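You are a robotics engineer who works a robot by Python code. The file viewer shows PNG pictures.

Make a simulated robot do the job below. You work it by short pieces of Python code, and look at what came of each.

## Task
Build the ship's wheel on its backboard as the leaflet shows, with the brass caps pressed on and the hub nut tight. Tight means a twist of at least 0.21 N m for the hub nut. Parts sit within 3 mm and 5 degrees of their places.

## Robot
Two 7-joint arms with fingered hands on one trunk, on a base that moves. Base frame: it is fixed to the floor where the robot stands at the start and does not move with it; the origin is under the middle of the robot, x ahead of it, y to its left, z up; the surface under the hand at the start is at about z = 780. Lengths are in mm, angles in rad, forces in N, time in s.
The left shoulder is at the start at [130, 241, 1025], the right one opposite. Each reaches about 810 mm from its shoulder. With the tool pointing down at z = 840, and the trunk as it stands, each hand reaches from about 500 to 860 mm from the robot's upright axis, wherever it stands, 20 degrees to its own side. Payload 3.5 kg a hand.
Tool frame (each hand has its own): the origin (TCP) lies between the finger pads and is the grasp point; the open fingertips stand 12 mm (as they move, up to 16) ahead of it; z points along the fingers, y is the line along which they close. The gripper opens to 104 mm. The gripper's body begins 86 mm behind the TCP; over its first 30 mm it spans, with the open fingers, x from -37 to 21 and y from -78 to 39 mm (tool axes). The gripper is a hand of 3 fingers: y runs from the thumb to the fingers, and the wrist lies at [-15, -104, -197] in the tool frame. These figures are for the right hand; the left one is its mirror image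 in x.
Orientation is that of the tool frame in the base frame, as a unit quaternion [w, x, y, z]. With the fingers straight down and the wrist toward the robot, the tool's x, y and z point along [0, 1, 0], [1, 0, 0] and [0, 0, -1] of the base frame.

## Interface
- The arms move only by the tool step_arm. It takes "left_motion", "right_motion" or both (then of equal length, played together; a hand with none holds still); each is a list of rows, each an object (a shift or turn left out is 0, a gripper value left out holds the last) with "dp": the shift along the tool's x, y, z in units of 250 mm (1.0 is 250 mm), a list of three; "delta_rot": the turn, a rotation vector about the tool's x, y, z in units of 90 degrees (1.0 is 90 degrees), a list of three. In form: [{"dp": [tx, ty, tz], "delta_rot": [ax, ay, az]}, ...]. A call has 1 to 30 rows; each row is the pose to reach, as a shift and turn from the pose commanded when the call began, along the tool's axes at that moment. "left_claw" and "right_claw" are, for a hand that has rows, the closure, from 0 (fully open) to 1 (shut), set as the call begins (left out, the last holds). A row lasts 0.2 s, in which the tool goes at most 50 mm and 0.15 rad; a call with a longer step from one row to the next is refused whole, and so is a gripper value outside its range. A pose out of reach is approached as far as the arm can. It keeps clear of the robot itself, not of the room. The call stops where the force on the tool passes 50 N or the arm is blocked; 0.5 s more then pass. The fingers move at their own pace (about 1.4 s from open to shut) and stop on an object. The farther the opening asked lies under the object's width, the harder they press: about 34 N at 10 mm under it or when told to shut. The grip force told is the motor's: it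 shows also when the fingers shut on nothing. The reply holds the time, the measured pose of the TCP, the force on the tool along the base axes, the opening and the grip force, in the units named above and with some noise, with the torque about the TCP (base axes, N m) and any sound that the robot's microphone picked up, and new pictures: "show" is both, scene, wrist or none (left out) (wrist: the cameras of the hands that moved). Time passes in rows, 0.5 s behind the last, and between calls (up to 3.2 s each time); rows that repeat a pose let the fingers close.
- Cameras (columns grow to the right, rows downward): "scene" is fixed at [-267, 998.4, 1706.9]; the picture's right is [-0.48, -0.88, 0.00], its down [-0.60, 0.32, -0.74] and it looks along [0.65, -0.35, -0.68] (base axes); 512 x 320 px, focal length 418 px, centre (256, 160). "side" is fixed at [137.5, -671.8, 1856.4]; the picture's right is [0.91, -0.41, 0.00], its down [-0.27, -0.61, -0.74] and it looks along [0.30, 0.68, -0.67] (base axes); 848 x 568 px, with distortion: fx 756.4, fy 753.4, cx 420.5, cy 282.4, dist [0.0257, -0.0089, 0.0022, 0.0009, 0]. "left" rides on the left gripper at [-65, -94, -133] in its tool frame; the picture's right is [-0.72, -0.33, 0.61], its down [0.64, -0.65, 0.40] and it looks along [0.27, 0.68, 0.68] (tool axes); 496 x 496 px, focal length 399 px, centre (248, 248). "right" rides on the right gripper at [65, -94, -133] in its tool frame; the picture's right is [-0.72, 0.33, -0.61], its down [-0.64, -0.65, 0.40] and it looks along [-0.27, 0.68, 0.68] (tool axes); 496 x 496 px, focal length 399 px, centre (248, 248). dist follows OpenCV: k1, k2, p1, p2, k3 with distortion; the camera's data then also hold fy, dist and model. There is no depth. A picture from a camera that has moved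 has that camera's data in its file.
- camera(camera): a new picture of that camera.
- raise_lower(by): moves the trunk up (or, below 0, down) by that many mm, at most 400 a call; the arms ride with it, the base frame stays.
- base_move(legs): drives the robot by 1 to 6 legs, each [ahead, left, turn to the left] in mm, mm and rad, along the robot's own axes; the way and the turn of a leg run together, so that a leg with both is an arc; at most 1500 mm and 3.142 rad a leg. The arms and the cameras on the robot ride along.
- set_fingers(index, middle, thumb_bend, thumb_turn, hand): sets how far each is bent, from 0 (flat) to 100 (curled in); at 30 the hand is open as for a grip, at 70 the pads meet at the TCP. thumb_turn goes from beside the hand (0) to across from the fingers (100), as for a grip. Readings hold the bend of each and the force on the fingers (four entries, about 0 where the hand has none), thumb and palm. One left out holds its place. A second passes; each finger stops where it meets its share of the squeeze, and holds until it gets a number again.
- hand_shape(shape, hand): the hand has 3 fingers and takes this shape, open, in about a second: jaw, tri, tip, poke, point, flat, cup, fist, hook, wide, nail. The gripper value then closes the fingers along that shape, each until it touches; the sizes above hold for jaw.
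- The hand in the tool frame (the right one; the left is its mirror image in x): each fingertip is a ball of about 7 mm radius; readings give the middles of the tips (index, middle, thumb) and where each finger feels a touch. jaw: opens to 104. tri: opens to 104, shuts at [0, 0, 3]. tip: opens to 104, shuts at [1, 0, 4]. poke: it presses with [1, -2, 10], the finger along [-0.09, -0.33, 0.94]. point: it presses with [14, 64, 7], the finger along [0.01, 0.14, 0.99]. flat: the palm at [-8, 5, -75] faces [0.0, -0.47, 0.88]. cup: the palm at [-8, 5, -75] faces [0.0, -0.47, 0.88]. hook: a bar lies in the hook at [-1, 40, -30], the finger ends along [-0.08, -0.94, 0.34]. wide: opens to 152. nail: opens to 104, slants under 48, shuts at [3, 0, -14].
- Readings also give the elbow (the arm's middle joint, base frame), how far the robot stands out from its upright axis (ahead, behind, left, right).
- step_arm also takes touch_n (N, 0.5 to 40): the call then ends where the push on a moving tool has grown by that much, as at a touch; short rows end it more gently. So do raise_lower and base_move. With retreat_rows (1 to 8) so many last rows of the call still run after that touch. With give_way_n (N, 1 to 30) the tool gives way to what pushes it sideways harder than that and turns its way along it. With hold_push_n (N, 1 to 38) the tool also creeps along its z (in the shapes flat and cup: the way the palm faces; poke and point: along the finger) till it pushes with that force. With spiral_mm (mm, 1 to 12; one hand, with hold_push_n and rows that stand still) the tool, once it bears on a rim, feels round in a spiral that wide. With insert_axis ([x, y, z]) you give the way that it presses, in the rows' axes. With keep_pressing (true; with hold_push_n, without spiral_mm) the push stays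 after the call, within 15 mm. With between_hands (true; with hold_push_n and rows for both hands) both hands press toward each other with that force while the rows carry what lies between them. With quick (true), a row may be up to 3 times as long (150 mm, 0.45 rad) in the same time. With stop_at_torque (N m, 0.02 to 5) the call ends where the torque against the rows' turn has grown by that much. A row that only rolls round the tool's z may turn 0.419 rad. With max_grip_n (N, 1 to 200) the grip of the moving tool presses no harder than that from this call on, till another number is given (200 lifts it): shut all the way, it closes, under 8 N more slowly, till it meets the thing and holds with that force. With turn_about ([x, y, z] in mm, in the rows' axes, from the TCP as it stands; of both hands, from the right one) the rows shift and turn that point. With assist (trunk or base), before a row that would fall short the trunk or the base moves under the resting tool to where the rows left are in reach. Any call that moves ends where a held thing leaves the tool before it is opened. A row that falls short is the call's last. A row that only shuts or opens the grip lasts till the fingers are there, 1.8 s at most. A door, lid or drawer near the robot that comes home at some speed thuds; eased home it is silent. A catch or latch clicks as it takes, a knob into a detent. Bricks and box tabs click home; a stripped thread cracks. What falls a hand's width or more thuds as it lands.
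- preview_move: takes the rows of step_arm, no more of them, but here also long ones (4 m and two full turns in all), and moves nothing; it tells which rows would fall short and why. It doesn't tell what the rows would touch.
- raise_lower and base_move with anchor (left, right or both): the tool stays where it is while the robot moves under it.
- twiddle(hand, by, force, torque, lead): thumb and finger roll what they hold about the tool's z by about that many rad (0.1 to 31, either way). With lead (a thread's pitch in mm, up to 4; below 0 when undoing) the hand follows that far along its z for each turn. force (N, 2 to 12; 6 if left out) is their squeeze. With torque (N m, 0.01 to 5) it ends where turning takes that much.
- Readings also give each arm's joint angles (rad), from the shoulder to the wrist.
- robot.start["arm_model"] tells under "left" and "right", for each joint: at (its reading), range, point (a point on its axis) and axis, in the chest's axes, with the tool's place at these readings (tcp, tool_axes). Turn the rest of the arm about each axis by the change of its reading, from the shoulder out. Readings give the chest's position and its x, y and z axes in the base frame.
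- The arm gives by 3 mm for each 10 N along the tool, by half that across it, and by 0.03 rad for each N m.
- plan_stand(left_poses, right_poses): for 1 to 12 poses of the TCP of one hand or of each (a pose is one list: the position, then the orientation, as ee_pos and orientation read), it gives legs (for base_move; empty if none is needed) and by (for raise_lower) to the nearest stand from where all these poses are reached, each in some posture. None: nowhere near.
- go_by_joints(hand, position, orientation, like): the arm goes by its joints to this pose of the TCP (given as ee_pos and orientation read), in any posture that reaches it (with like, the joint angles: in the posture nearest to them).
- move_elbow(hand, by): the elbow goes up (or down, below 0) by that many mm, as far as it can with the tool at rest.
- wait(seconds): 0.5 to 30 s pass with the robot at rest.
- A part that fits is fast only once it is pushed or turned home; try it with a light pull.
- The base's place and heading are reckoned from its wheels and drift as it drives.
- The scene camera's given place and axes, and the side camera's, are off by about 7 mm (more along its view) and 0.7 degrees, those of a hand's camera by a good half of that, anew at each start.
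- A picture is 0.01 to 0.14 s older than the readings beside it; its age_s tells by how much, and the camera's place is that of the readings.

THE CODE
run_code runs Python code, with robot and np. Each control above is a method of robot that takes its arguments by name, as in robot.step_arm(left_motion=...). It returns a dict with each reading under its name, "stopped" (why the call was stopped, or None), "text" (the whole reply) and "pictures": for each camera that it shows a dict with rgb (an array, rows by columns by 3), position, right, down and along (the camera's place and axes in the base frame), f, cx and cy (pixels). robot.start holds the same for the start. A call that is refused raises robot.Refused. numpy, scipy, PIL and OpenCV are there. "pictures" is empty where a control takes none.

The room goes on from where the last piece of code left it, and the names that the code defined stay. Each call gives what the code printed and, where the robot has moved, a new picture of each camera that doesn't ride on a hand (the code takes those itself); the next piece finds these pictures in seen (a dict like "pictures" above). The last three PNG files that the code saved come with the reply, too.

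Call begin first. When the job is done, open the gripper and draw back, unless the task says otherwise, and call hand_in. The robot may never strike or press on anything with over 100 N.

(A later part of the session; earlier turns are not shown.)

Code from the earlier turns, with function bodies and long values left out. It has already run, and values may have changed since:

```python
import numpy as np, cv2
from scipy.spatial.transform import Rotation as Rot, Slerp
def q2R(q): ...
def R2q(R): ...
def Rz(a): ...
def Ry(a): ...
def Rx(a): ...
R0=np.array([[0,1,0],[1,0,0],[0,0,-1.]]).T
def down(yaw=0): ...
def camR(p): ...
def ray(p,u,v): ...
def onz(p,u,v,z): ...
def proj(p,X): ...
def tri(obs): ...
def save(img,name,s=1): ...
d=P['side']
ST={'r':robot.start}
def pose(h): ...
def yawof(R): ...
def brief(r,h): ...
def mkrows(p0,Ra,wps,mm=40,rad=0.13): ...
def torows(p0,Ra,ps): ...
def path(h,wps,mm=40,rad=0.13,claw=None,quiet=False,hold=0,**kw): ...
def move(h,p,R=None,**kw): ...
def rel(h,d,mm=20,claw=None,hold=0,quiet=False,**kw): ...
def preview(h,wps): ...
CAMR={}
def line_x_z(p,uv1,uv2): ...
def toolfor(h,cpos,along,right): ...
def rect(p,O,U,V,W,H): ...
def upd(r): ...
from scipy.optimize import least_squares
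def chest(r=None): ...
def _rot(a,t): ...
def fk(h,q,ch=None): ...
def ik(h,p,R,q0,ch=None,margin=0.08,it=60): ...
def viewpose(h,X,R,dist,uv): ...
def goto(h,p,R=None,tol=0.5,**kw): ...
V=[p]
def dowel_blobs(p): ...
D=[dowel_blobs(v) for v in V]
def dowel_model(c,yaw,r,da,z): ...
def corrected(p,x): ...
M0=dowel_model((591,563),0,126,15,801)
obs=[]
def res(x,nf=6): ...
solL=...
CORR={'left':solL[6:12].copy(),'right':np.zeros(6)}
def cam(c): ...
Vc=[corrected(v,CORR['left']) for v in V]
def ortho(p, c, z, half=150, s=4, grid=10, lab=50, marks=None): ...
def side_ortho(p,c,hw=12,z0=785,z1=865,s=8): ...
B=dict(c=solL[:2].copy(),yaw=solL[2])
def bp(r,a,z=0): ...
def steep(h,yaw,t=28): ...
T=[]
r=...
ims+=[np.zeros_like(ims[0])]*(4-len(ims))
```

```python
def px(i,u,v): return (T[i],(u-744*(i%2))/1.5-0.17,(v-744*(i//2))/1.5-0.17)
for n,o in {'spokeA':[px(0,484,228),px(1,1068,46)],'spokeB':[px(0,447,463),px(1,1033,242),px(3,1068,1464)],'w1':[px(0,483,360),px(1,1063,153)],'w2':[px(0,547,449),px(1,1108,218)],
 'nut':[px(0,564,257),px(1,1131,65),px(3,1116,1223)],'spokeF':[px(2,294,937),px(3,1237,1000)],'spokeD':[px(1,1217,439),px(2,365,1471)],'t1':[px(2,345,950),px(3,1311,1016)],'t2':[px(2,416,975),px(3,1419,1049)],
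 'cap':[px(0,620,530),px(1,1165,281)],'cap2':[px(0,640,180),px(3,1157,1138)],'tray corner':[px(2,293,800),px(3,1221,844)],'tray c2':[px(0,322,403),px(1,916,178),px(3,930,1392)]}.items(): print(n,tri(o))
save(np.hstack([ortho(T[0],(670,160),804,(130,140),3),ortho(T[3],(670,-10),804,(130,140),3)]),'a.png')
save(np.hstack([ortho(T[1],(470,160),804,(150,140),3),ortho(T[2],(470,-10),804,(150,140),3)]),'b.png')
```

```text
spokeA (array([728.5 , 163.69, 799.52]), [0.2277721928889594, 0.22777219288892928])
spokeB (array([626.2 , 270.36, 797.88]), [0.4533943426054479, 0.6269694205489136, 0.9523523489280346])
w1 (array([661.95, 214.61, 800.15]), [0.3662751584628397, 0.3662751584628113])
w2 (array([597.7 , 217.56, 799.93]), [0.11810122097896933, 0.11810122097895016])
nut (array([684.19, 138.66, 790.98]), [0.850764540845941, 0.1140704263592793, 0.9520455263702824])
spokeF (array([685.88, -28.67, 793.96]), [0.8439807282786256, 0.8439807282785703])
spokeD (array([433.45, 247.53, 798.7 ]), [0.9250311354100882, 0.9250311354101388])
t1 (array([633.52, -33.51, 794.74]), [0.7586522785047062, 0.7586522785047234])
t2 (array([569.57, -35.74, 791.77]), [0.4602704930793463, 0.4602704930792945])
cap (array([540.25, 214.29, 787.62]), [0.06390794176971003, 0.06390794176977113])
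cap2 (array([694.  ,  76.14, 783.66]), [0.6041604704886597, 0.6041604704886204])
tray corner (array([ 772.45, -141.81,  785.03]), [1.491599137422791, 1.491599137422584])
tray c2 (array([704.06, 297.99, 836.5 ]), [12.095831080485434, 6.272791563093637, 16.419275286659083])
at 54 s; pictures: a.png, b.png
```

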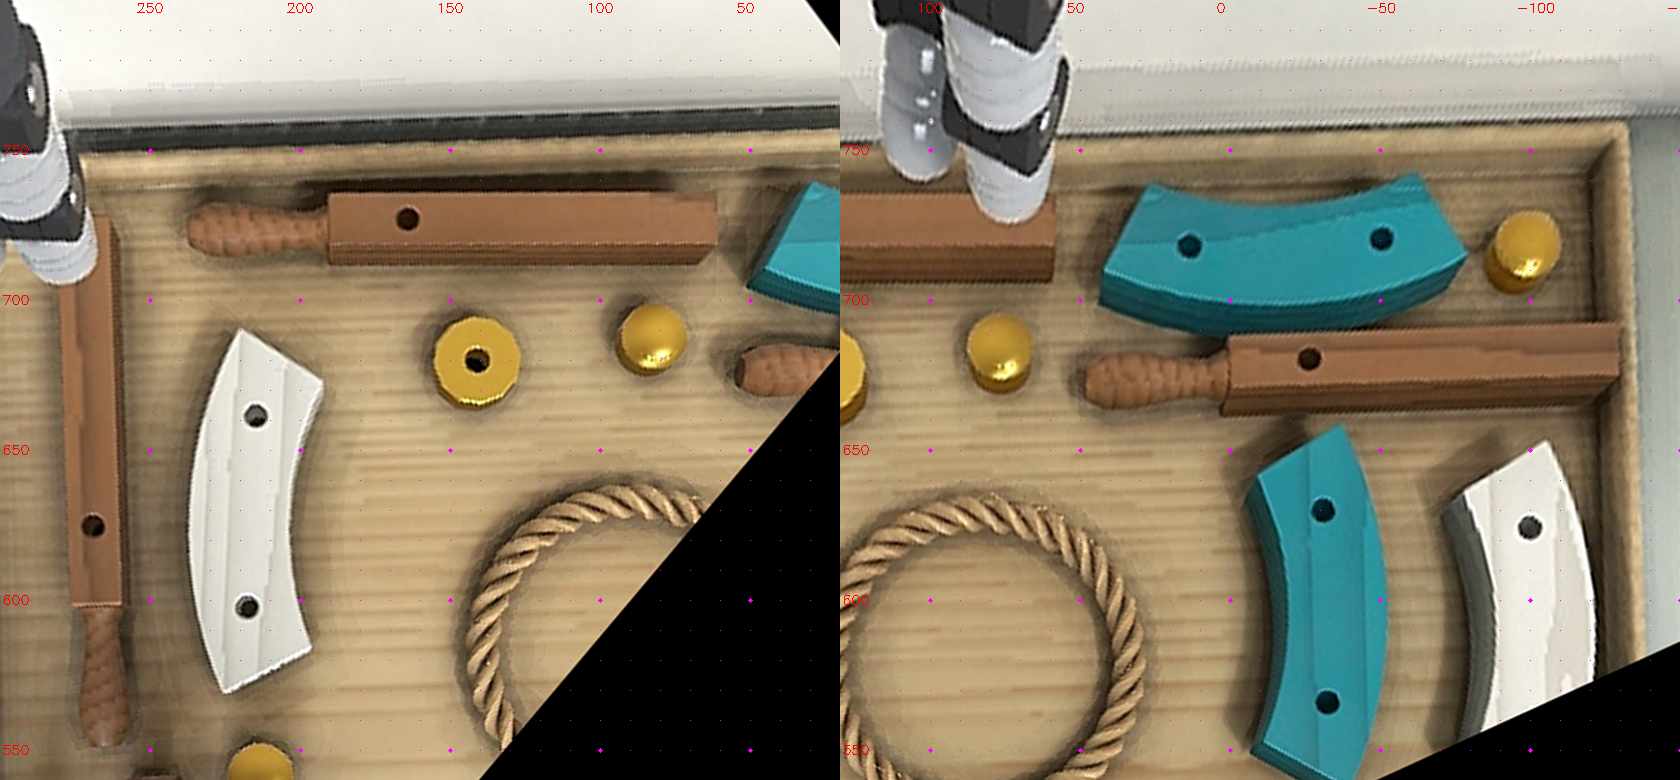

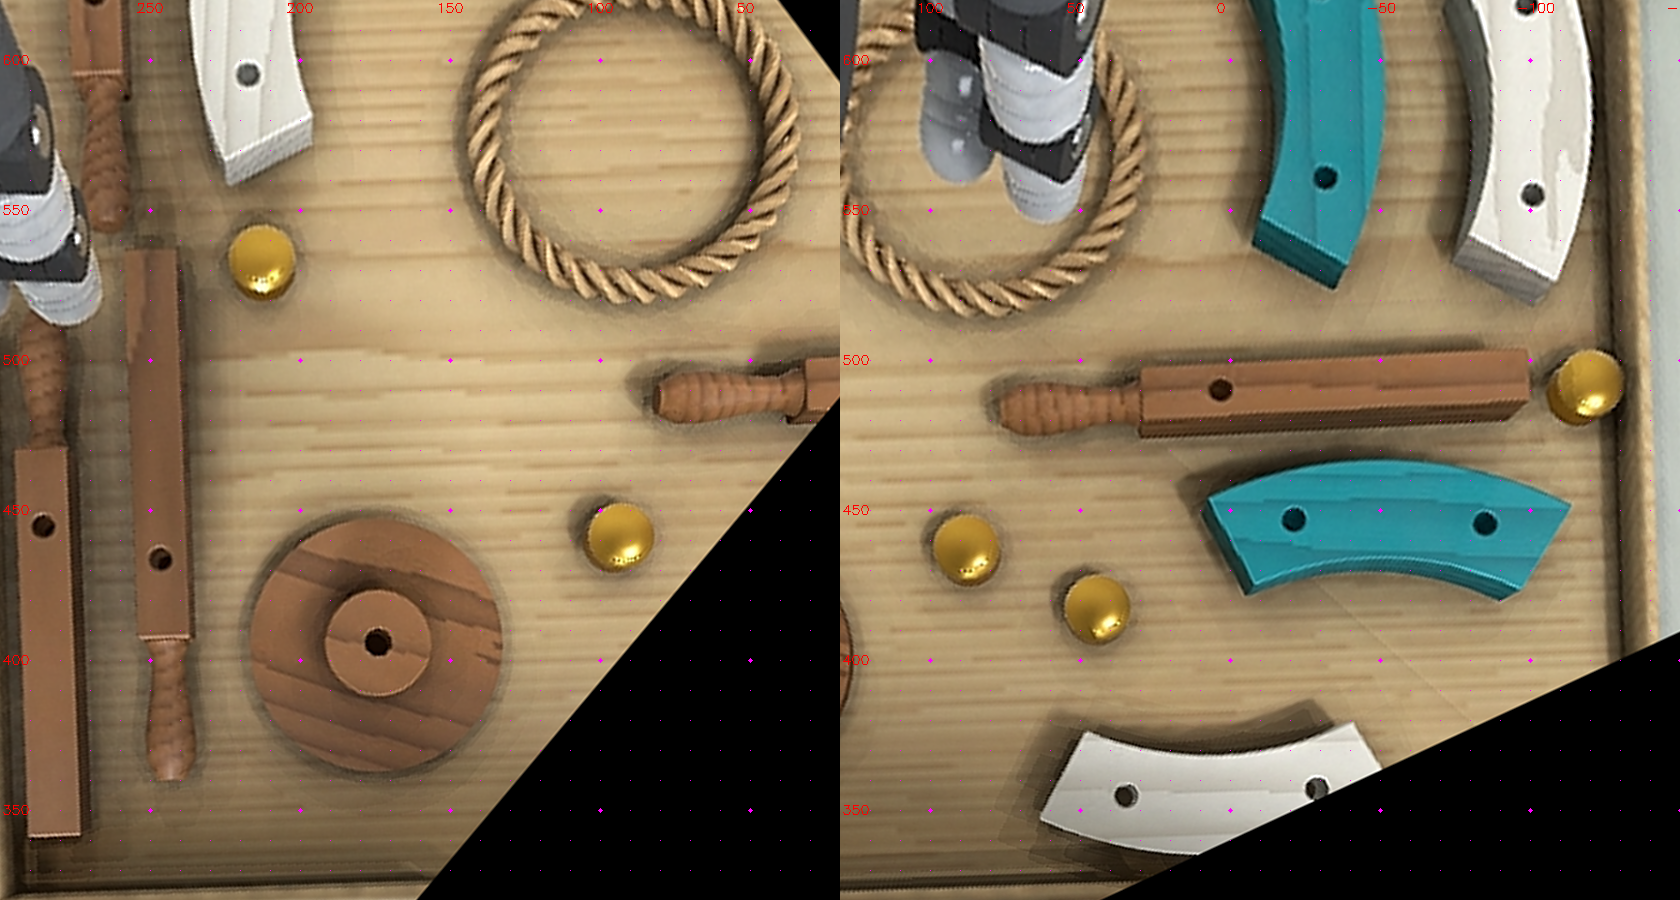

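```python
r=goto('left',(480,380,930),down(0))
def claw(h,v,n=1,**kw):
    return upd(robot.step_arm(**{h+'_motion':[{'dp':[0,0,0]}]*n,h+'_claw':float(v)},**kw))
TAB={};ims=[]
for sh in ['jaw','tip','nail']:
    upd(robot.hand_shape(shape=sh,hand='left')); TAB[sh]=[]
    for v in (0.3,0.5,0.6,0.7,0.8,0.9):
        r=claw('left',v); TAB[sh].append((v,r['left_opening'],r['left_fingertips'])); print(sh,v,r['left_opening'],r['left_fingertips'],r['left_bend'])
        if v==0.8: ims.append(cam('left')['rgb']); ims.append(cv2.resize(cam('side')['rgb'][190:330,260:400],(496,496),interpolation=cv2.INTER_CUBIC))
save(np.vstack([np.hstack(ims[0::2]),np.hstack(ims[1::2])]),'a.png')
upd(robot.hand_shape(shape='jaw',hand='left'))
print('chair',onz(d,50,400,450),onz(d,45,455,0))
```

```text
jaw 0.3 68.1 [[-6.9, 42.7, 4.4], [11.0, 43.3, 4.5], [-0.1, -41.9, 3.5]] [43.0, 43.0, 45.0, 99.0]
jaw 0.5 51.5 [[-6.4, 33.5, 3.8], [11.1, 32.8, 4.4], [0.1, -32.9, 3.5]] [50.0, 50.0, 50.0, 100.0]
jaw 0.6 39.6 [[-6.5, 27.6, 3.9], [11.1, 28.1, 3.8], [0.7, -28.4, 3.2]] [54.0, 54.0, 54.0, 100.0]
jaw 0.7 29.0 [[-6.1, 18.8, 4.0], [12.1, 23.0, 4.0], [0.4, -18.7, 1.4]] [61.0, 58.0, 60.0, 100.0]
jaw 0.8 17.9 [[-6.1, 16.3, 3.9], [10.4, 17.0, 3.6], [0.0, -15.2, 3.6]] [64.0, 62.0, 64.0, 100.0]
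jaw 0.9 10.3 [[-5.6, 7.8, 2.0], [11.1, 10.0, 1.8], [-1.6, -3.9, 0.7]] [70.0, 69.0, 75.0, 100.0]
tip 0.3 75.0 [[-0.1, 43.6, 4.4], [8.9, -2.7, -47.8], [0.3, -43.7, 2.5]] [42.0, 93.0, 41.0, 100.0]
tip 0.5 50.8 [[-0.4, 33.0, 3.3], [9.6, -3.5, -47.2], [-0.1, -34.0, 3.4]] [49.0, 93.0, 51.0, 100.0]
tip 0.6 35.6 [[-0.9, 22.6, 3.0], [8.7, -3.7, -48.4], [0.4, -21.1, 1.9]] [59.0, 94.0, 57.0, 100.0]
tip 0.7 30.5 [[0.1, 20.9, 4.1], [8.4, -4.2, -46.1], [-0.3, -20.3, 1.9]] [59.0, 93.0, 58.0, 100.0]
tip 0.8 19.1 [[-1.3, 16.9, 4.5], [8.4, -4.2, -46.1], [0.5, -18.1, 2.6]] [62.0, 93.0, 62.0, 100.0]
tip 0.9 8.8 [[-0.7, 10.3, 4.3], [8.4, -4.1, -47.4], [-0.5, -11.5, 3.3]] [67.0, 93.0, 67.0, 100.0]
nail 0.3 73.6 [[0.0, 42.5, 3.9], [9.0, -4.1, -47.1], [0.1, -44.1, 3.1]] [42.0, 93.0, 42.0, 100.0]
nail 0.5 52.9 [[-1.1, 28.6, -11.1], [9.2, -3.9, -47.6], [0.4, -30.0, -9.8]] [61.0, 93.0, 37.0, 100.0]
nail 0.6 42.4 [[-0.8, 27.9, -13.6], [9.2, -3.9, -46.8], [-0.9, -28.2, -15.5]] [64.0, 93.0, 42.0, 100.0]
nail 0.7 30.3 [[-2.0, 21.2, -13.9], [8.2, -4.2, -48.6], [-1.4, -21.8, -15.4]] [71.0, 94.0, 50.0, 100.0]
nail 0.8 20.9 [[-2.8, 17.4, -13.8], [8.9, -4.0, -46.9], [-2.2, -18.4, -15.5]] [72.0, 93.0, 50.0, 100.0]
nail 0.9 10.1 [[-3.3, 10.3, -14.7], [9.5, -3.9, -48.4], [-3.3, -11.9, -16.7]] [75.0, 94.0, 50.0, 100.0]
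chair [-195.15  729.83  450.  ] [-329.39  967.38    0.  ]
at 81 s; pictures: scene, side, a.png
```

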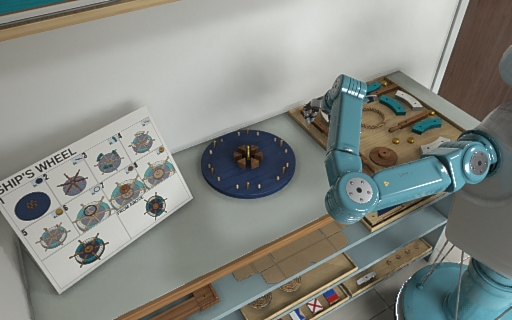

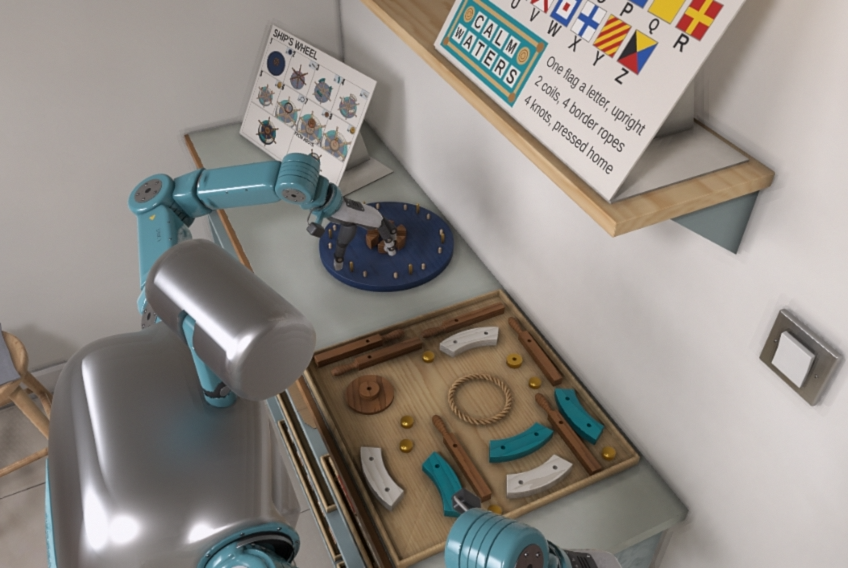

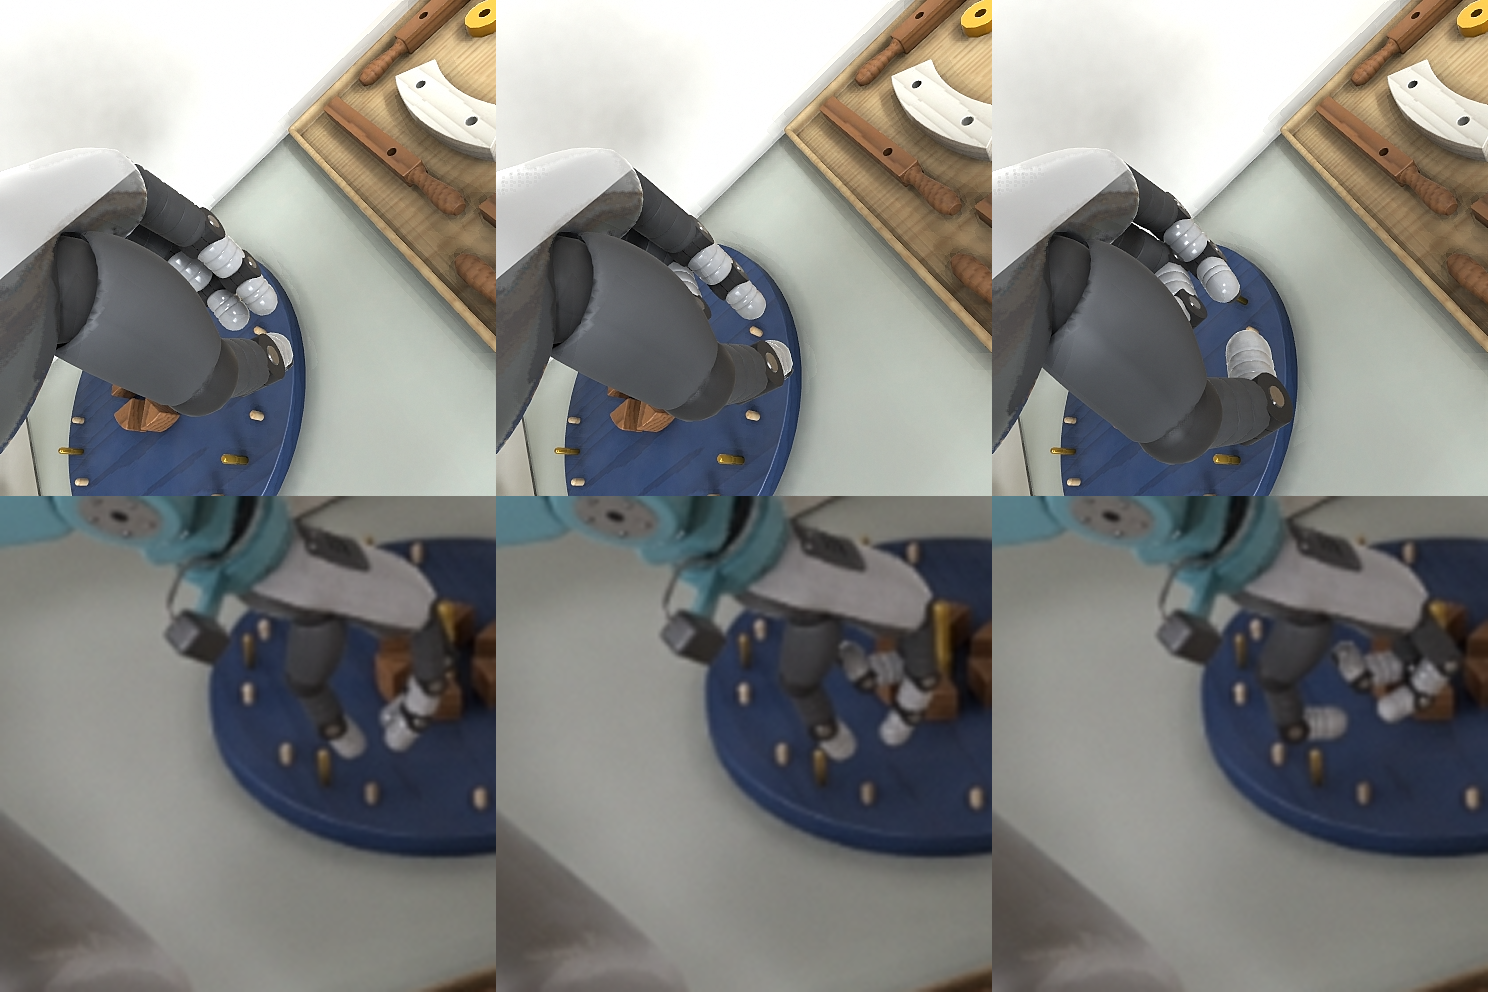

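```python
CH={0:chest()}
r=upd(robot.raise_lower(by=80)); CH[80]=chest(); print(r['chest position'],r['chest axes'][0],r['left_ee_pos'],r['right_ee_pos'],r['trunk travel left (down, up)'])
r=upd(robot.raise_lower(by=-80)); print(r['chest position'],r['chest axes'][0],r['left_ee_pos'],r['right_ee_pos'],r['trunk travel left (down, up)'])
claw('left',0.75,2)
for xy in [(480,380),(500,150)]:
    goto('left',(*xy,860),down(0)); goto('left',(*xy,812),down(0))
    r=rel('left',(0,0,-30),mm=2,touch_n=2); print(r['left_fingertips'],r['left_finger forces'])
    r=upd(robot.wait(seconds=0.5)); print(r['left_ee_pos'],r['left_mean force'],r['left_fingertips'])
    rel('left',(0,0,60),quiet=True)
```

```text
[77.2, 0.0, 1113.1] [0.9767, 0.0, -0.2144] [482.0, 381.0, 1009.9] [434.7, -397.9, 1130.2] [-205.0, 549.0]
[109.4, -0.3, 1031.7] [0.9518, 0.0, -0.3066] [480.9, 380.5, 933.7] [432.0, -399.2, 1052.0] [-125.0, 629.0]
[left] t=96 pos=[481.5 381.7 792.4] yaw=-0.3 z=[-0.01 -0.   -1.  ] F=[-0.6, -0.4, -0.3] T=[-0.02, 0.03, 0.0] open=24.7 grip=7.4 stop=stopped in row 13 (left hand): the force on the tool changed by as much as was asked; the commanded pose now lies on the row's line, as far along as the tool got 
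[[-5.4, 15.8, 2.9], [11.2, 16.8, 2.8], [-1.3, -12.6, 0.5]] [0.0, 0.1, 0.1, 0.0, 0.1, 0.1]
[481.5, 381.7, 792.6] [-0.31, 0.34, 0.36] [[-6.4, 20.2, 3.7], [10.6, 19.6, 4.2], [0.2, -20.8, 2.9]]
[left] t=105 pos=[500.6 151.4 798.5] yaw=0.1 z=[-0.  0. -1.] F=[-0.2, 0.3, 0.6] T=[-0.01, 0.02, 0.02] open=27.3 grip=0.0 stop=stopped in row 10 (left hand): the force on the tool changed by as much as was asked; the commanded pose now lies on the row's line, as far along as the tool got 
[[-6.0, 19.6, 4.1], [10.6, 19.6, 4.2], [0.2, -20.8, 2.9]] [0.0, 0.0, 0.0, 0.0, 0.6, 0.0]
[500.5, 151.4, 798.5] [0.21, 0.06, 0.26] [[-6.0, 19.6, 4.1], [10.6, 19.6, 4.2], [0.2, -20.8, 2.9]]
at 106 s; pictures: scene, side
```

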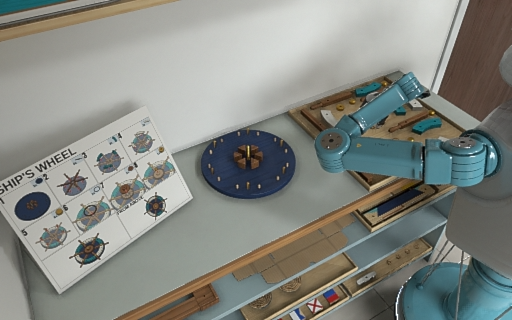

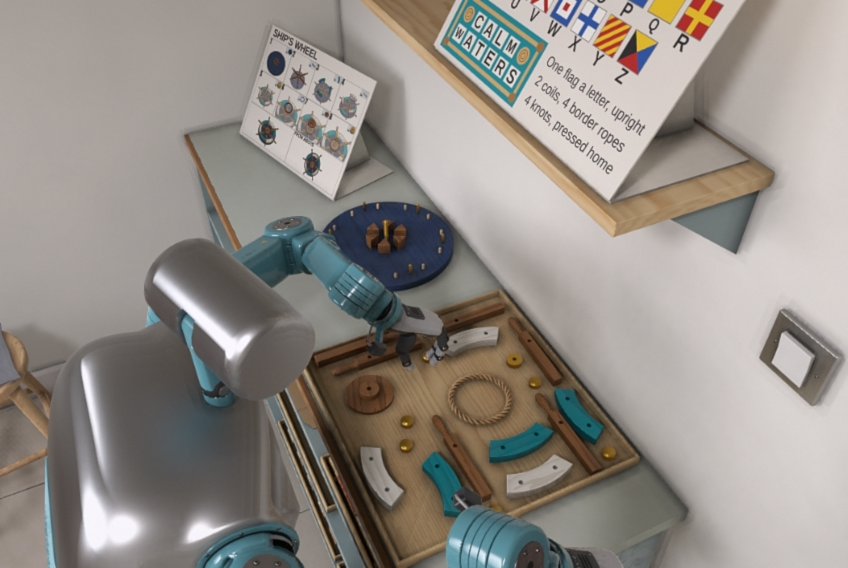

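```python
def brief(r,h):
    p=np.array(r[h+'_ee_pos']);R=q2R(r[h+'_orientation'])
    snd=[l for l in r['text'].split('\n') if any(w in l.lower() for w in('sound','heard','click','thud','crack','microphone'))]
    print(f"[{h[0]}] t={r['time_s']:.0f} p={p} yaw={yawof(R):.1f} z={R[:2,2].round(3).tolist()} F={r[h+'_wrist_force']} T={r[h+'_torque']} op={r[h+'_opening']} g={r[h+'_gripper_force']} elb_z={r[h+'_elbow'][2]:.0f}", ('STOP:'+r['stopped'][:110]) if r['stopped'] else '', snd or '')
claw('left',0.92,2)
for xy,z0 in [((630,219),825),((540,500),825)]:
    goto('left',(*pose('left')[0][:2],880)); goto('left',(*xy,880),down(0)); goto('left',(*xy,z0),down(0))
    r=rel('left',(0,0,-24),mm=1,touch_n=2); print(r['left_fingertips'],r['left_finger forces'])
    rel('left',(0,0,60),quiet=True)
goto('left',(480,400,920),down(0))
def chest_at(x,y,hd,dz=0):
    c=np.array([111-0.42*dz,0,1030+1.03*dz]); C=Ry(18-0.07*dz)
    return np.array([x,y,0])+Rz(hd)@c,Rz(hd)@C
SEEDS=[np.array(q) for q in ([0.738,1.813,0.365,2.007,1.843,-1.593,0.51],[0.07,1.384,0.84,1.766,1.14,-1.62,0.469],[1.2,0.9,0.5,1.5,1.5,-1.5,0.5],[1.5,1.0,-0.3,1.4,1.5,-1.2,0.0])]
def reach(p,R,ch):
    best=None
    for s0 in SEEDS:
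        q,ok=ik('left',np.array(p,float),R,s0,ch,margin=0.12)
        if ok:
            pts=fk('left',q,ch)[2]
            if pts[3][2]>930: return q
    return None
jobs={'sD':((465,247),-90),'sB':((660,270),-90),'sC':((410,287),90),'sA':((728,130),0),'sE':((495,-30),0),'sF':((686,-60),0),'t1':((722,-18),0),'t2':((600,-40),-90),'t3':((452,-55),0),'w1':((630,220),-90),'w2':((590,-108),-90),'w3':((352,5),0)}
for k,(a,y) in {'-150':(-150,-57.5),'-90':(-90,2.5),'-30':(-30,62.5),'30':(30,-57.5),'90':(90,2.5),'150':(150,62.5)}.items(): jobs['S'+k]=(bp(92,a)[:2],y)
for a,y in [(180,2.5),(60,62.5),(-60,-57.5),(0,2.5),(120,-57.5),(-120,62.5)]: jobs['R%d'%a]=(bp(123,a)[:2],y)
for st in [(0,0,0),(0,100,-20),(0,170,-25),(0,250,-25),(0,200,-10),(0,300,-15)]:
    ch=chest_at(*st); print(st,'fail:',[k for k,(xy,y) in jobs.items() if reach((*xy,800),down(y),ch) is None or reach((*xy,880),down(y),ch) is None])
```

```text
[l] t=116 p=[627.9 220.  815.7] yaw=0.2 z=[-0.007, 0.001] F=[0.0, 0.0, 0.8] T=[0.01, -0.02, 0.0] op=9.0 g=0.0 elb_z=956 STOP:stopped in row 11 (left hand): the force on the tool changed by as much as was asked; the commanded pose now l 
[[-6.2, 10.8, 4.3], [11.1, 11.5, 4.1], [-0.5, -11.5, 3.6]] [0.0, 0.0, 0.0, 0.0, 0.3, 0.0]
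[l] t=128 p=[537.5 500.7 809.4] yaw=-0.2 z=[0.001, 0.001] F=[0.6, 1.0, -0.6] T=[0.0, 0.0, -0.04] op=9.5 g=0.1 elb_z=1024 STOP:stopped in row 16 (left hand): the force on the tool changed by as much as was asked; the commanded pose now l 
[[-6.2, 10.8, 4.3], [11.1, 11.5, 4.1], [-0.5, -11.5, 3.6]] [0.0, 0.0, 0.0, 0.0, 0.2, 0.0]
(0, 0, 0) fail: ['sD', 'sC', 'sA', 't2', 'w1', 'w3', 'S30', 'R-60', 'R0', 'R120']
(0, 100, -20) fail: ['sD', 'sC', 'sF', 't1', 't2', 'w2', 'S-150', 'S30']
(0, 170, -25) fail: ['sD', 'sC', 't2', 'w2', 'S-150', 'R180', 'R120', 'R-120']
(0, 250, -25) fail: ['sD', 'sC', 'sA', 'sF', 'S-150', 'S150', 'R180', 'R120', 'R-120']
(0, 200, -10) fail: ['sB', 'sC', 'sF', 't1', 't3', 'w1', 'w2', 'w3', 'S-150', 'R180', 'R120']
(0, 300, -15) fail: ['sB', 'sC', 'sE', 'sF', 't1', 't2', 't3', 'w1', 'w2', 'w3', 'S-150', 'S150', 'R180', 'R120']
at 131 s; pictures: scene, side
```

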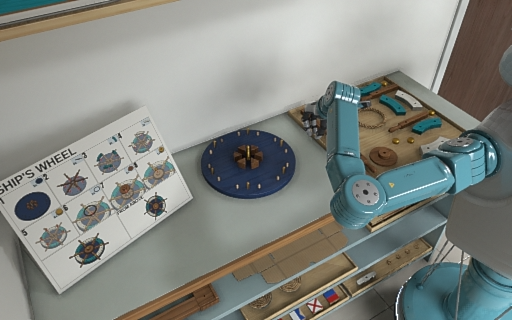

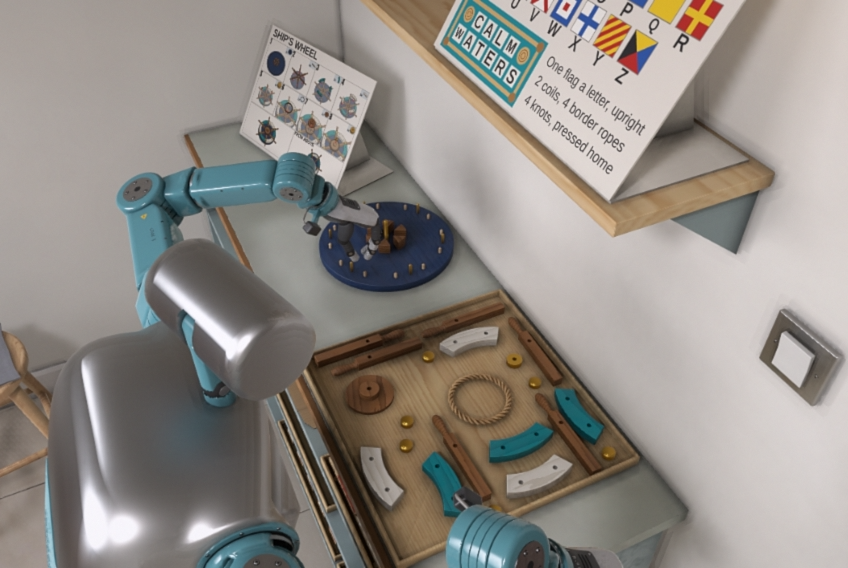

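```python
import time
def tostand(p,R,st):
    x,y,hd=st; cur=ST['r']['robot x, y, heading']; Rc=Rz(np.degrees(cur[2]))
    pl=Rz(-hd)@(np.array(p,float)-[x,y,0]); return Rc@pl+[cur[0],cur[1],0],Rc@Rz(-hd)@R
t0=time.time()
p_,R_=tostand((465,247,800),down(-90),(0,0,0))
r=robot.plan_stand(left_poses=[list(map(float,p_))+R2q(R_)]); print(r,time.time()-t0)
t0=time.time(); r=preview('left',[((465,247,900),down(-90)),((465,247,800),down(-90))]); print(r,time.time()-t0)
```

```text
{'stopped': None, 'text': 'legs: []\nby: 0.0', 'legs': [], 'by': 0.0, 'pictures': {}} 0.6229653358459473
{'stopped': None, 'text': 'every row is in reach\nleft fingertips at the last pose, as now bent (base frame): [[458.0, 235.0, 797.0], [475.0, 235.0, 797.0], [464.0, 259.0, 798.0]]', 'every row is in reach': '', 'left fingertips at the last pose, as now bent (base frame)': [[458.0, 235.0, 797.0], [475.0, 235.0, 797.0], [464.0, 259.0, 798.0]], 'pictures': {}} 0.21739768981933594
at 131 s; pictures: scene, side
```

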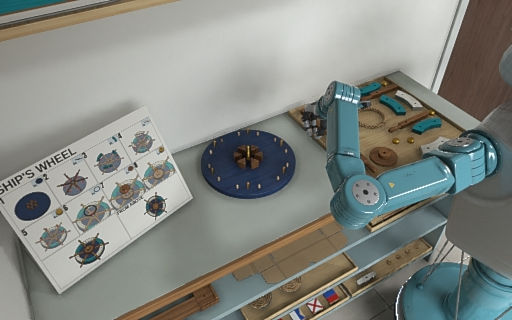

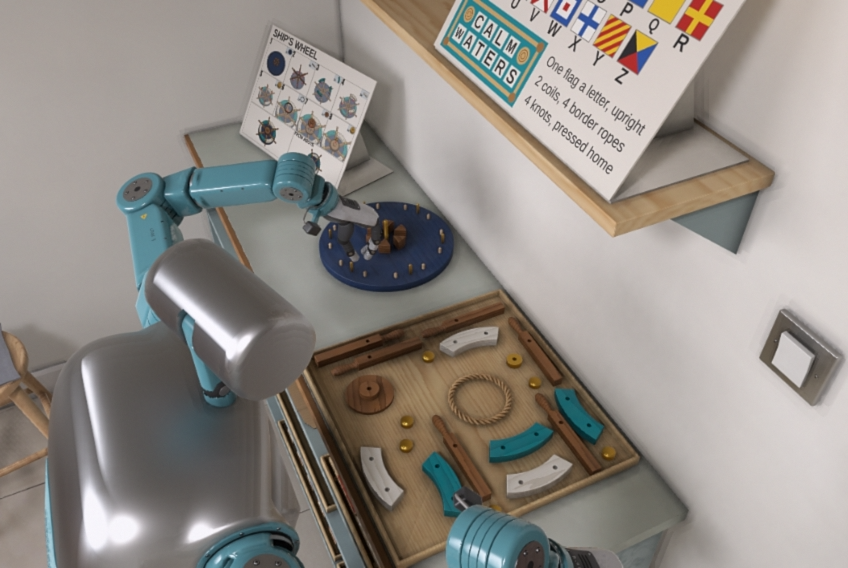

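```python
def okfrom(st,xy,y,h='left'):
    w=[tostand((*xy,z),down(y),st) for z in (900,800)]
    try: return 'every row' in preview(h,w)['text']
    except robot.Refused as e: return False
for st in [(0,0,0),(0,100,-20),(0,170,-25),(0,250,-25),(0,200,-10),(0,300,-10)]:
    t0=time.time()
    print(st,'fail:',[k for k,(xy,y) in jobs.items() if not okfrom(st,xy,y)],round(time.time()-t0))
```

```text
(0, 0, 0) fail: ['sC', 'w3', 'S30', 'R0', 'R120'] 8
(0, 100, -20) fail: ['sC', 'w3', 'S30'] 7
(0, 170, -25) fail: ['sC', 'w3'] 7
(0, 250, -25) fail: ['sC', 'sF', 'R180'] 8
(0, 200, -10) fail: ['sF', 't1', 'w2', 'w3'] 9
(0, 300, -10) fail: ['sA', 'sE', 'sF', 't1', 't2', 't3', 'w2', 'w3', 'R180'] 14
at 131 s; pictures: scene, side
```

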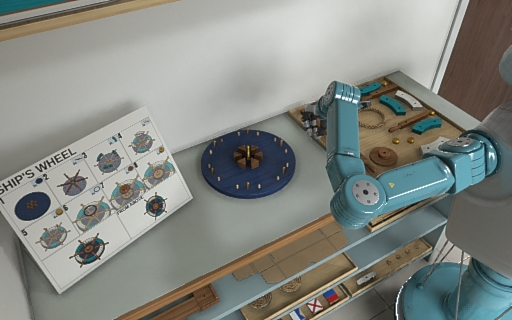

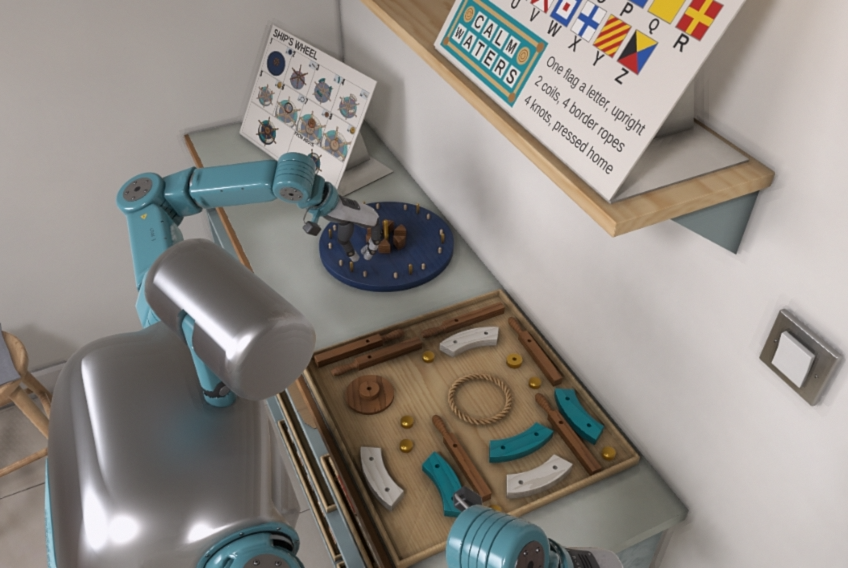

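```python
claw('left',0.76,2)
r=goto('left',(465,248,900),down(-90)); r=goto('left',(465,248,835),down(-90)); brief(r,'left')
p=cam('left')
tcp,Rt=pose('left')
save(np.hstack([cv2.resize(p['rgb'],(800,800),interpolation=cv2.INTER_CUBIC),ortho(p,(450,250),804,(80,60),5,marks=[tcp])]),'a.png')
```

```text
[l] t=138 p=[464.7 247.6 833. ] yaw=-89.9 z=[-0.0, 0.004] F=[0.6, -0.8, -0.2] T=[0.0, -0.04, 0.01] op=25.6 g=0.1 elb_z=973
at 138 s; pictures: scene, side, a.png
```

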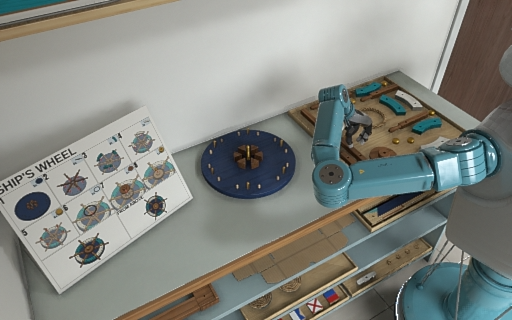

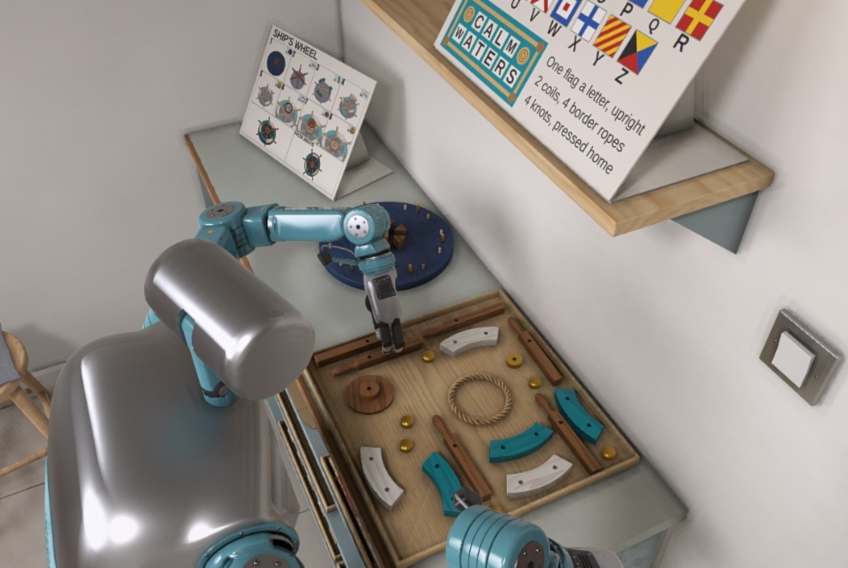

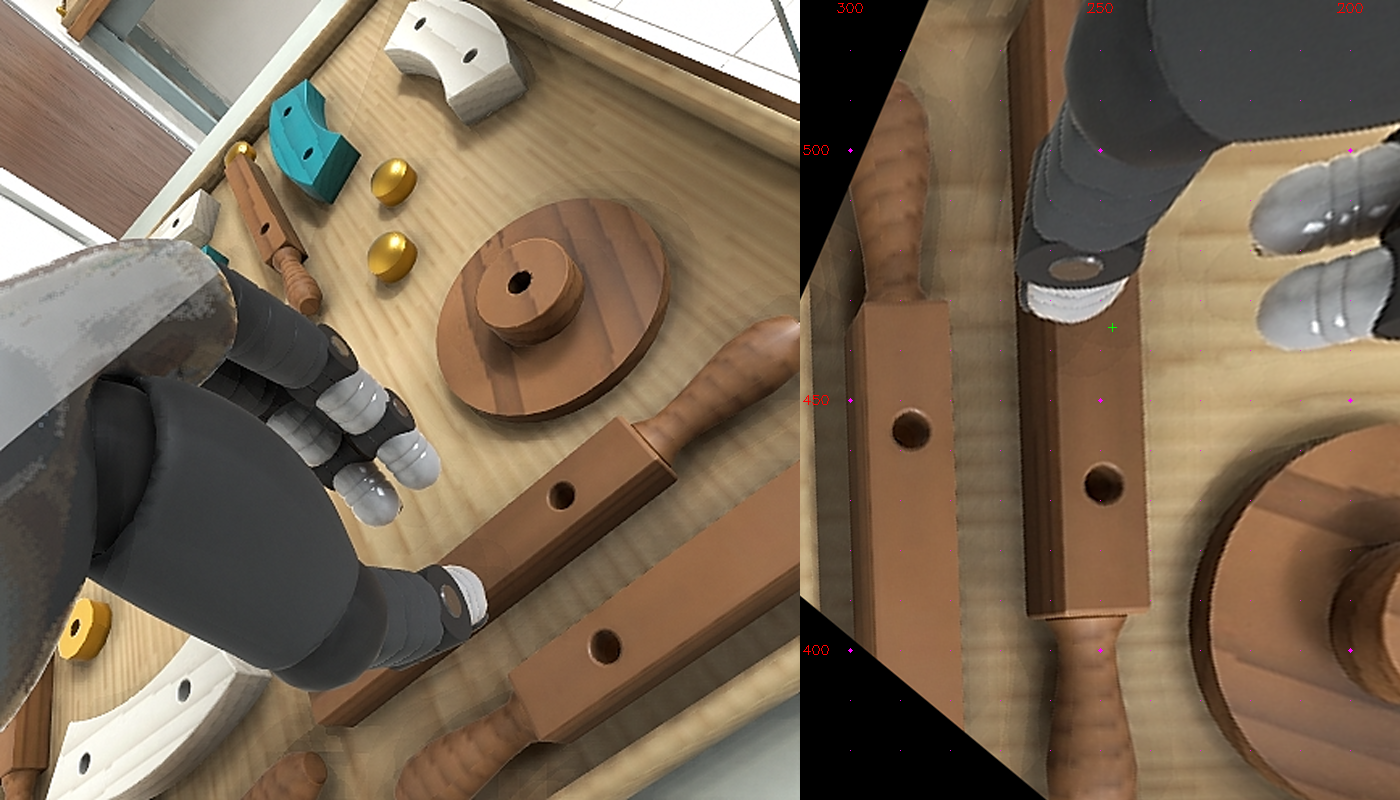

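```python
def hole_px(p,X,rad=4.0,search=5):
    # centre of the dark hole near world point X
    X=np.array(X,float); s_=8; half=rad+search+2
    im=ortho(p,X,X[2],half,s_,grid=0).astype(float).max(2)
    im=cv2.GaussianBlur(im,(0,0),1.5)
    n=int((rad+2)*s_); yy,xx=np.mgrid[-n:n+1,-n:n+1]; rr=np.hypot(xx,yy)/s_
    inn=(rr<rad-0.2)&(rr>rad-1.6); out=(rr>rad+0.2)&(rr<rad+1.6)
    k=out/out.sum()-inn/inn.sum()
    L=np.log(im+15)
    sc=cv2.filter2D(L,-1,k)[n:-n,n:-n]; i,j=np.unravel_index(sc.argmax(),sc.shape)
    Y=np.array([X[0]+half-(i+n)/s_,X[1]+half-(j+n)/s_,X[2]])
    return Y,sc.max()
im=cv2.resize(p['rgb'],None,fx=4,fy=4,interpolation=cv2.INTER_CUBIC)
r=upd(robot.wait(seconds=0.5))
for t in r['left_fingertips']:
    X=p['tcp']+p['Rt']@np.array(t); uv=proj(p,X)[0]; dist=(X-p['position'])@p['along']
    cv2.circle(im,(int((uv[0]+.5)*4),int((uv[1]+.5)*4)),int(7*399/dist*4),(255,0,0),1)
save(im[1000:1700,700:1400],'a.png')
print(p['tcp'], p['raw']['position']-p['tcp'], p['Rt'].T@(p['raw']['position']-p['tcp']))
ob=[]
for pos in [(465,248,835),(465,300,835),(465,220,835),(430,230,860),(500,260,860)]:
    goto('left',pos,down(-90)); upd(robot.wait(seconds=0.5)); q=cam('left'); Y,sc=hole_px(q,(433.5,248,803)); print(q['tcp'],Y,sc)
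    if sc>0.3: ob.append((q,*proj(q,Y)[0]))
print(tri(ob))
```

```text
[464.7 247.6 833. ] [-65.3  94.  132.1] [ -65.16  -94.68 -131.69]
[466.  249.3 835. ] [433.12 248.62 803.  ] 0.9133419458713161
[465.  299.4 834.5] [433.12 247.   803.  ] 0.9846717822207951
[465.  219.1 835.1] [431.75 247.38 803.  ] 0.8340570112961215
[428.8 231.3 859.4] [432.38 246.88 803.  ] 0.8572868111056469
[499.2 259.5 858.4] [433.25 248.25 803.  ] 1.0533960330461922
(array([432.99, 246.84, 801.53]), [0.9563104133842428, 0.9001497480825876, 0.9236353686815855, 0.5270658001922922, 0.5648774568490594])
at 150 s; pictures: scene, side, a.png
```

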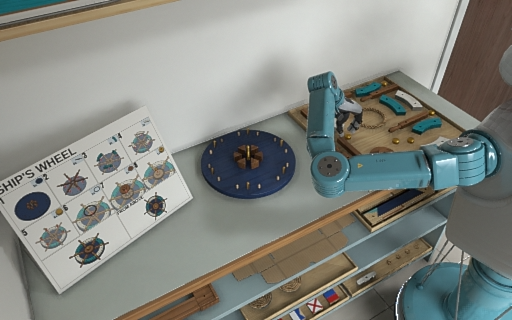

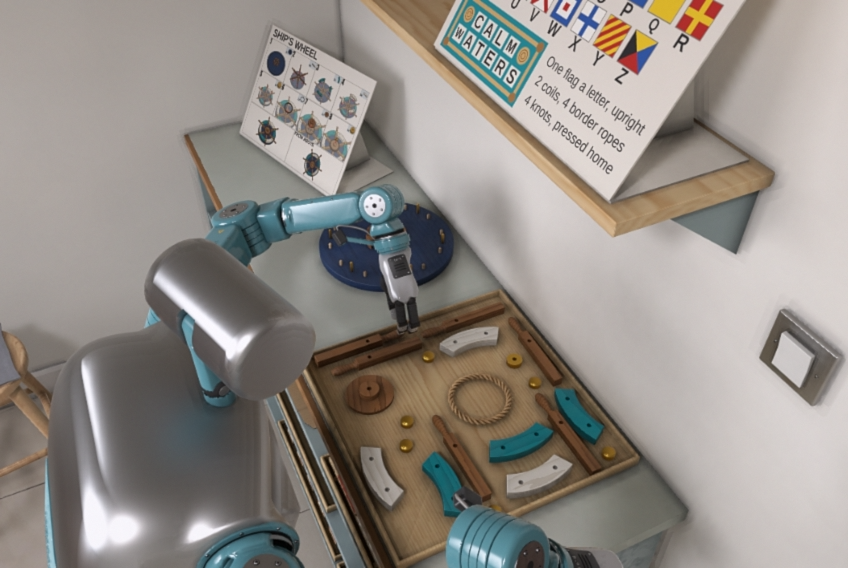

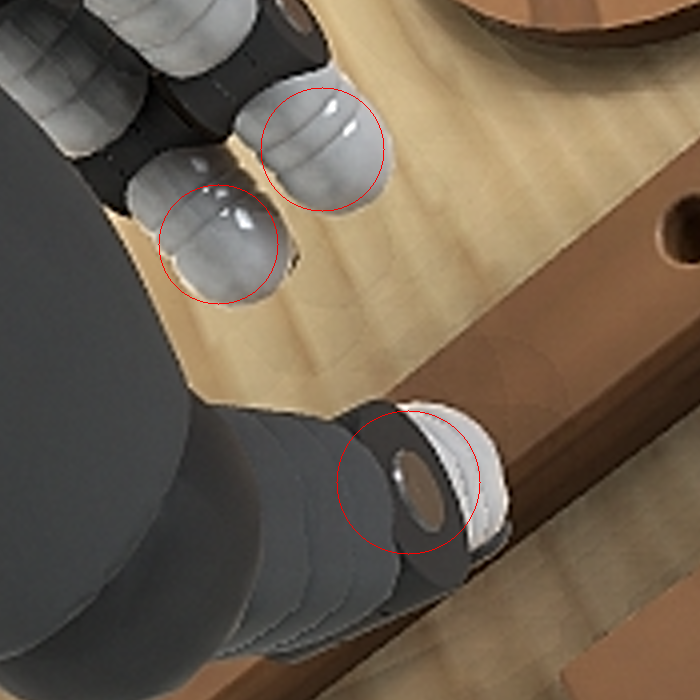

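```python
def descend(h,z,touch=3,mm=2,**kw):
    dz=z-pose(h)[0][2]
    return rel(h,(0,0,dz),mm=max(mm,abs(dz)/29),touch_n=touch,**kw)
goto('left',(462,248.3,850),down(-88.3)); r=goto('left',(462,248.3,822),down(-88.3)); brief(r,'left')
r=descend('left',800)
if not r['stopped']:
    r=claw('left',1.0,3,max_grip_n=25); brief(r,'left'); print(r['left_fingertips'],r['left_finger forces'])
p=cam('left'); tcp,Rt=pose('left')
save(np.hstack([cv2.resize(p['rgb'],(800,800),interpolation=cv2.INTER_CUBIC),ortho(p,(450,250),803,(80,60),5,marks=[tcp])]),'a.png')
```

```text
[l] t=154 p=[461.9 248.8 822. ] yaw=-88.3 z=[0.0, 0.0] F=[-0.7, 0.4, 0.0] T=[-0.01, 0.01, 0.04] op=25.6 g=0.0 elb_z=968  
[l] t=156 p=[461.6 248.8 800.1] yaw=-88.3 z=[0.0, 0.0] F=[-0.1, 0.0, 0.2] T=[-0.01, 0.01, 0.03] op=25.6 g=0.0 elb_z=964  
[l] t=158 p=[461.6 248.9 800.1] yaw=-88.3 z=[0.0, 0.0] F=[0.7, -0.5, -0.3] T=[0.0, 0.03, -0.02] op=13.6 g=24.7 elb_z=964  
[[-6.3, 12.6, 3.4], [12.1, 13.5, 4.0], [-0.5, -13.9, 1.9]] [13.8, 8.7, 0.0, 0.0, 22.4, 0.0]
at 158 s; pictures: scene, side, a.png
```

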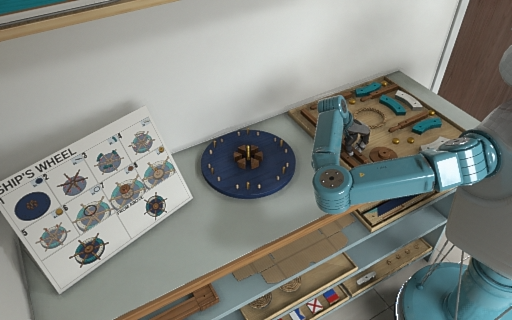

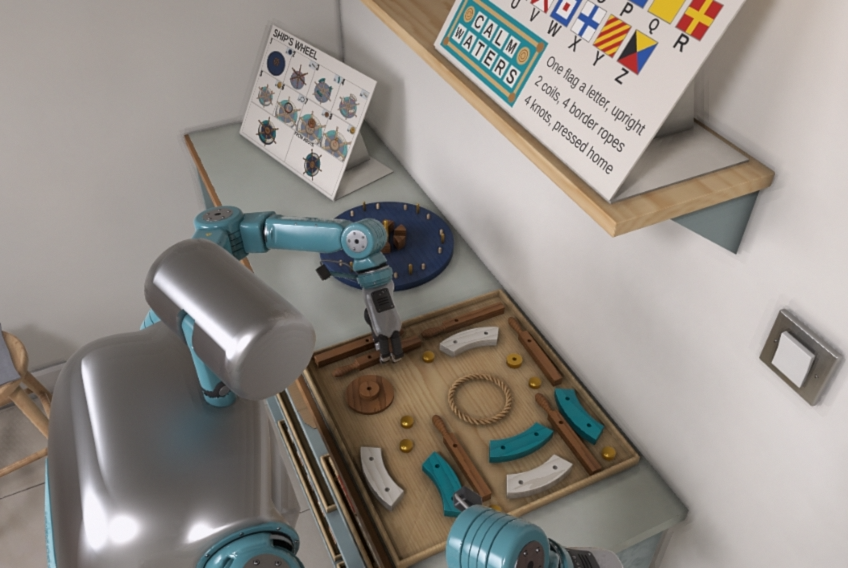

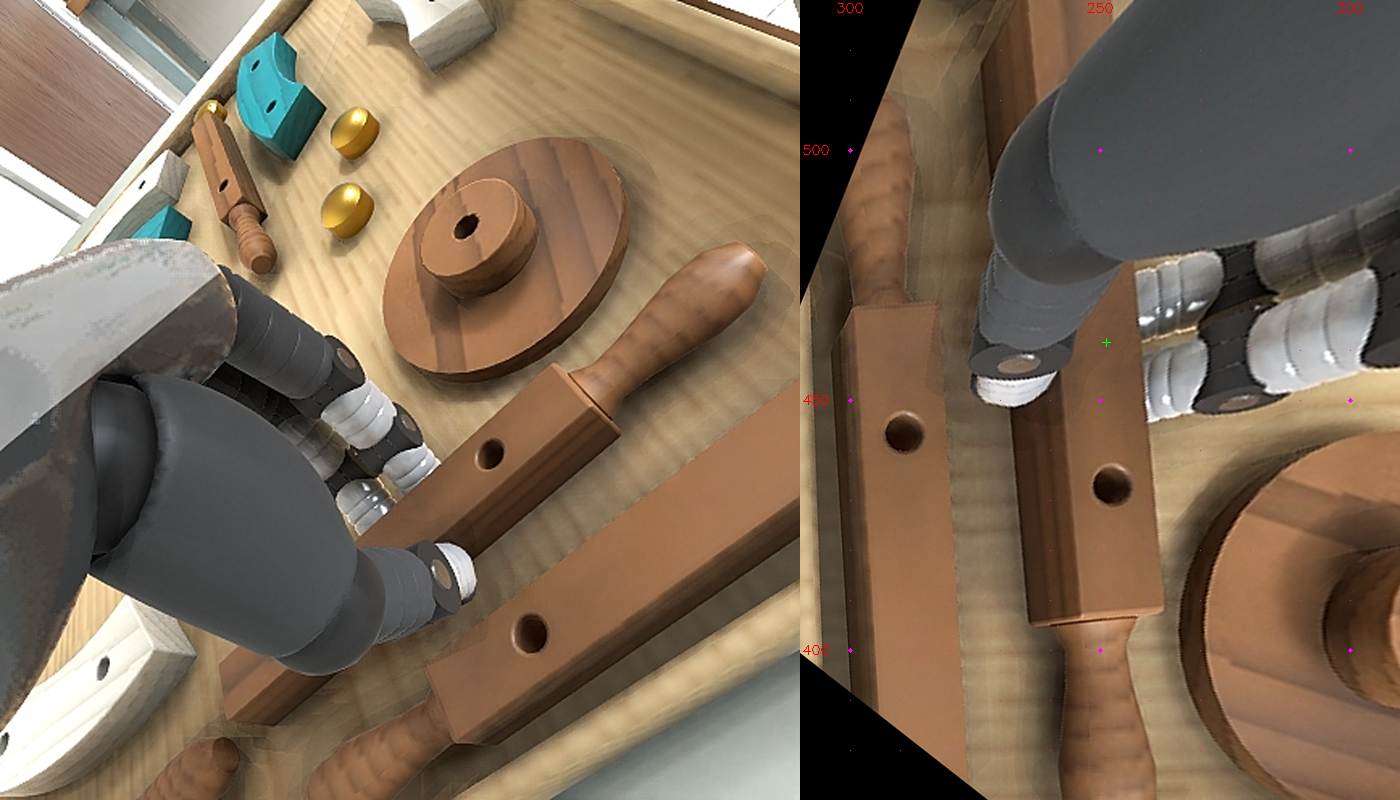

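```python
pg=p; tg,Rg=pose('left')
Yh,sc=hole_px(pg,(433,248,803)); print(Yh,sc)
hole_t=pg['Rt'].T@(Yh-tg); print('hole in tool',hole_t)
r=rel('left',(0,0,30),mm=8,quiet=True); r=goto('left',tg+[0,0,90]); brief(r,'left')
R1=down(-0.6); tgt=bp(123.5,-90,823+20+16)-R1@hole_t
goto('left',(tgt[0],tgt[1],890),R1); r=goto('left',tgt,R1); r=upd(robot.wait(seconds=0.5)); brief(r,'left')
p=cam('left')
save(np.hstack([cv2.resize(p['rgb'],(992,992),interpolation=cv2.INTER_CUBIC),cv2.resize(cv2.addWeighted(p['rgb'],.5,pg['rgb'],.5,0),(992,992),interpolation=cv2.INTER_CUBIC)]),'a.png')
```

```text
[432.75 247.62 803.  ] 0.8487529879973635
hole in tool [-28.87   0.47  -2.92]
[l] t=161 p=[461.1 248.2 891.1] yaw=-88.3 z=[0.002, 0.0] F=[-0.1, 0.0, -0.7] T=[0.02, 0.05, 0.0] op=13.3 g=24.3 elb_z=989  
[l] t=167 p=[599.8 470.2 855.9] yaw=-0.8 z=[-0.0, -0.006] F=[0.2, -0.2, -1.0] T=[-0.02, -0.02, -0.02] op=13.1 g=25.7 elb_z=997
at 167 s; pictures: scene, side, a.png
```

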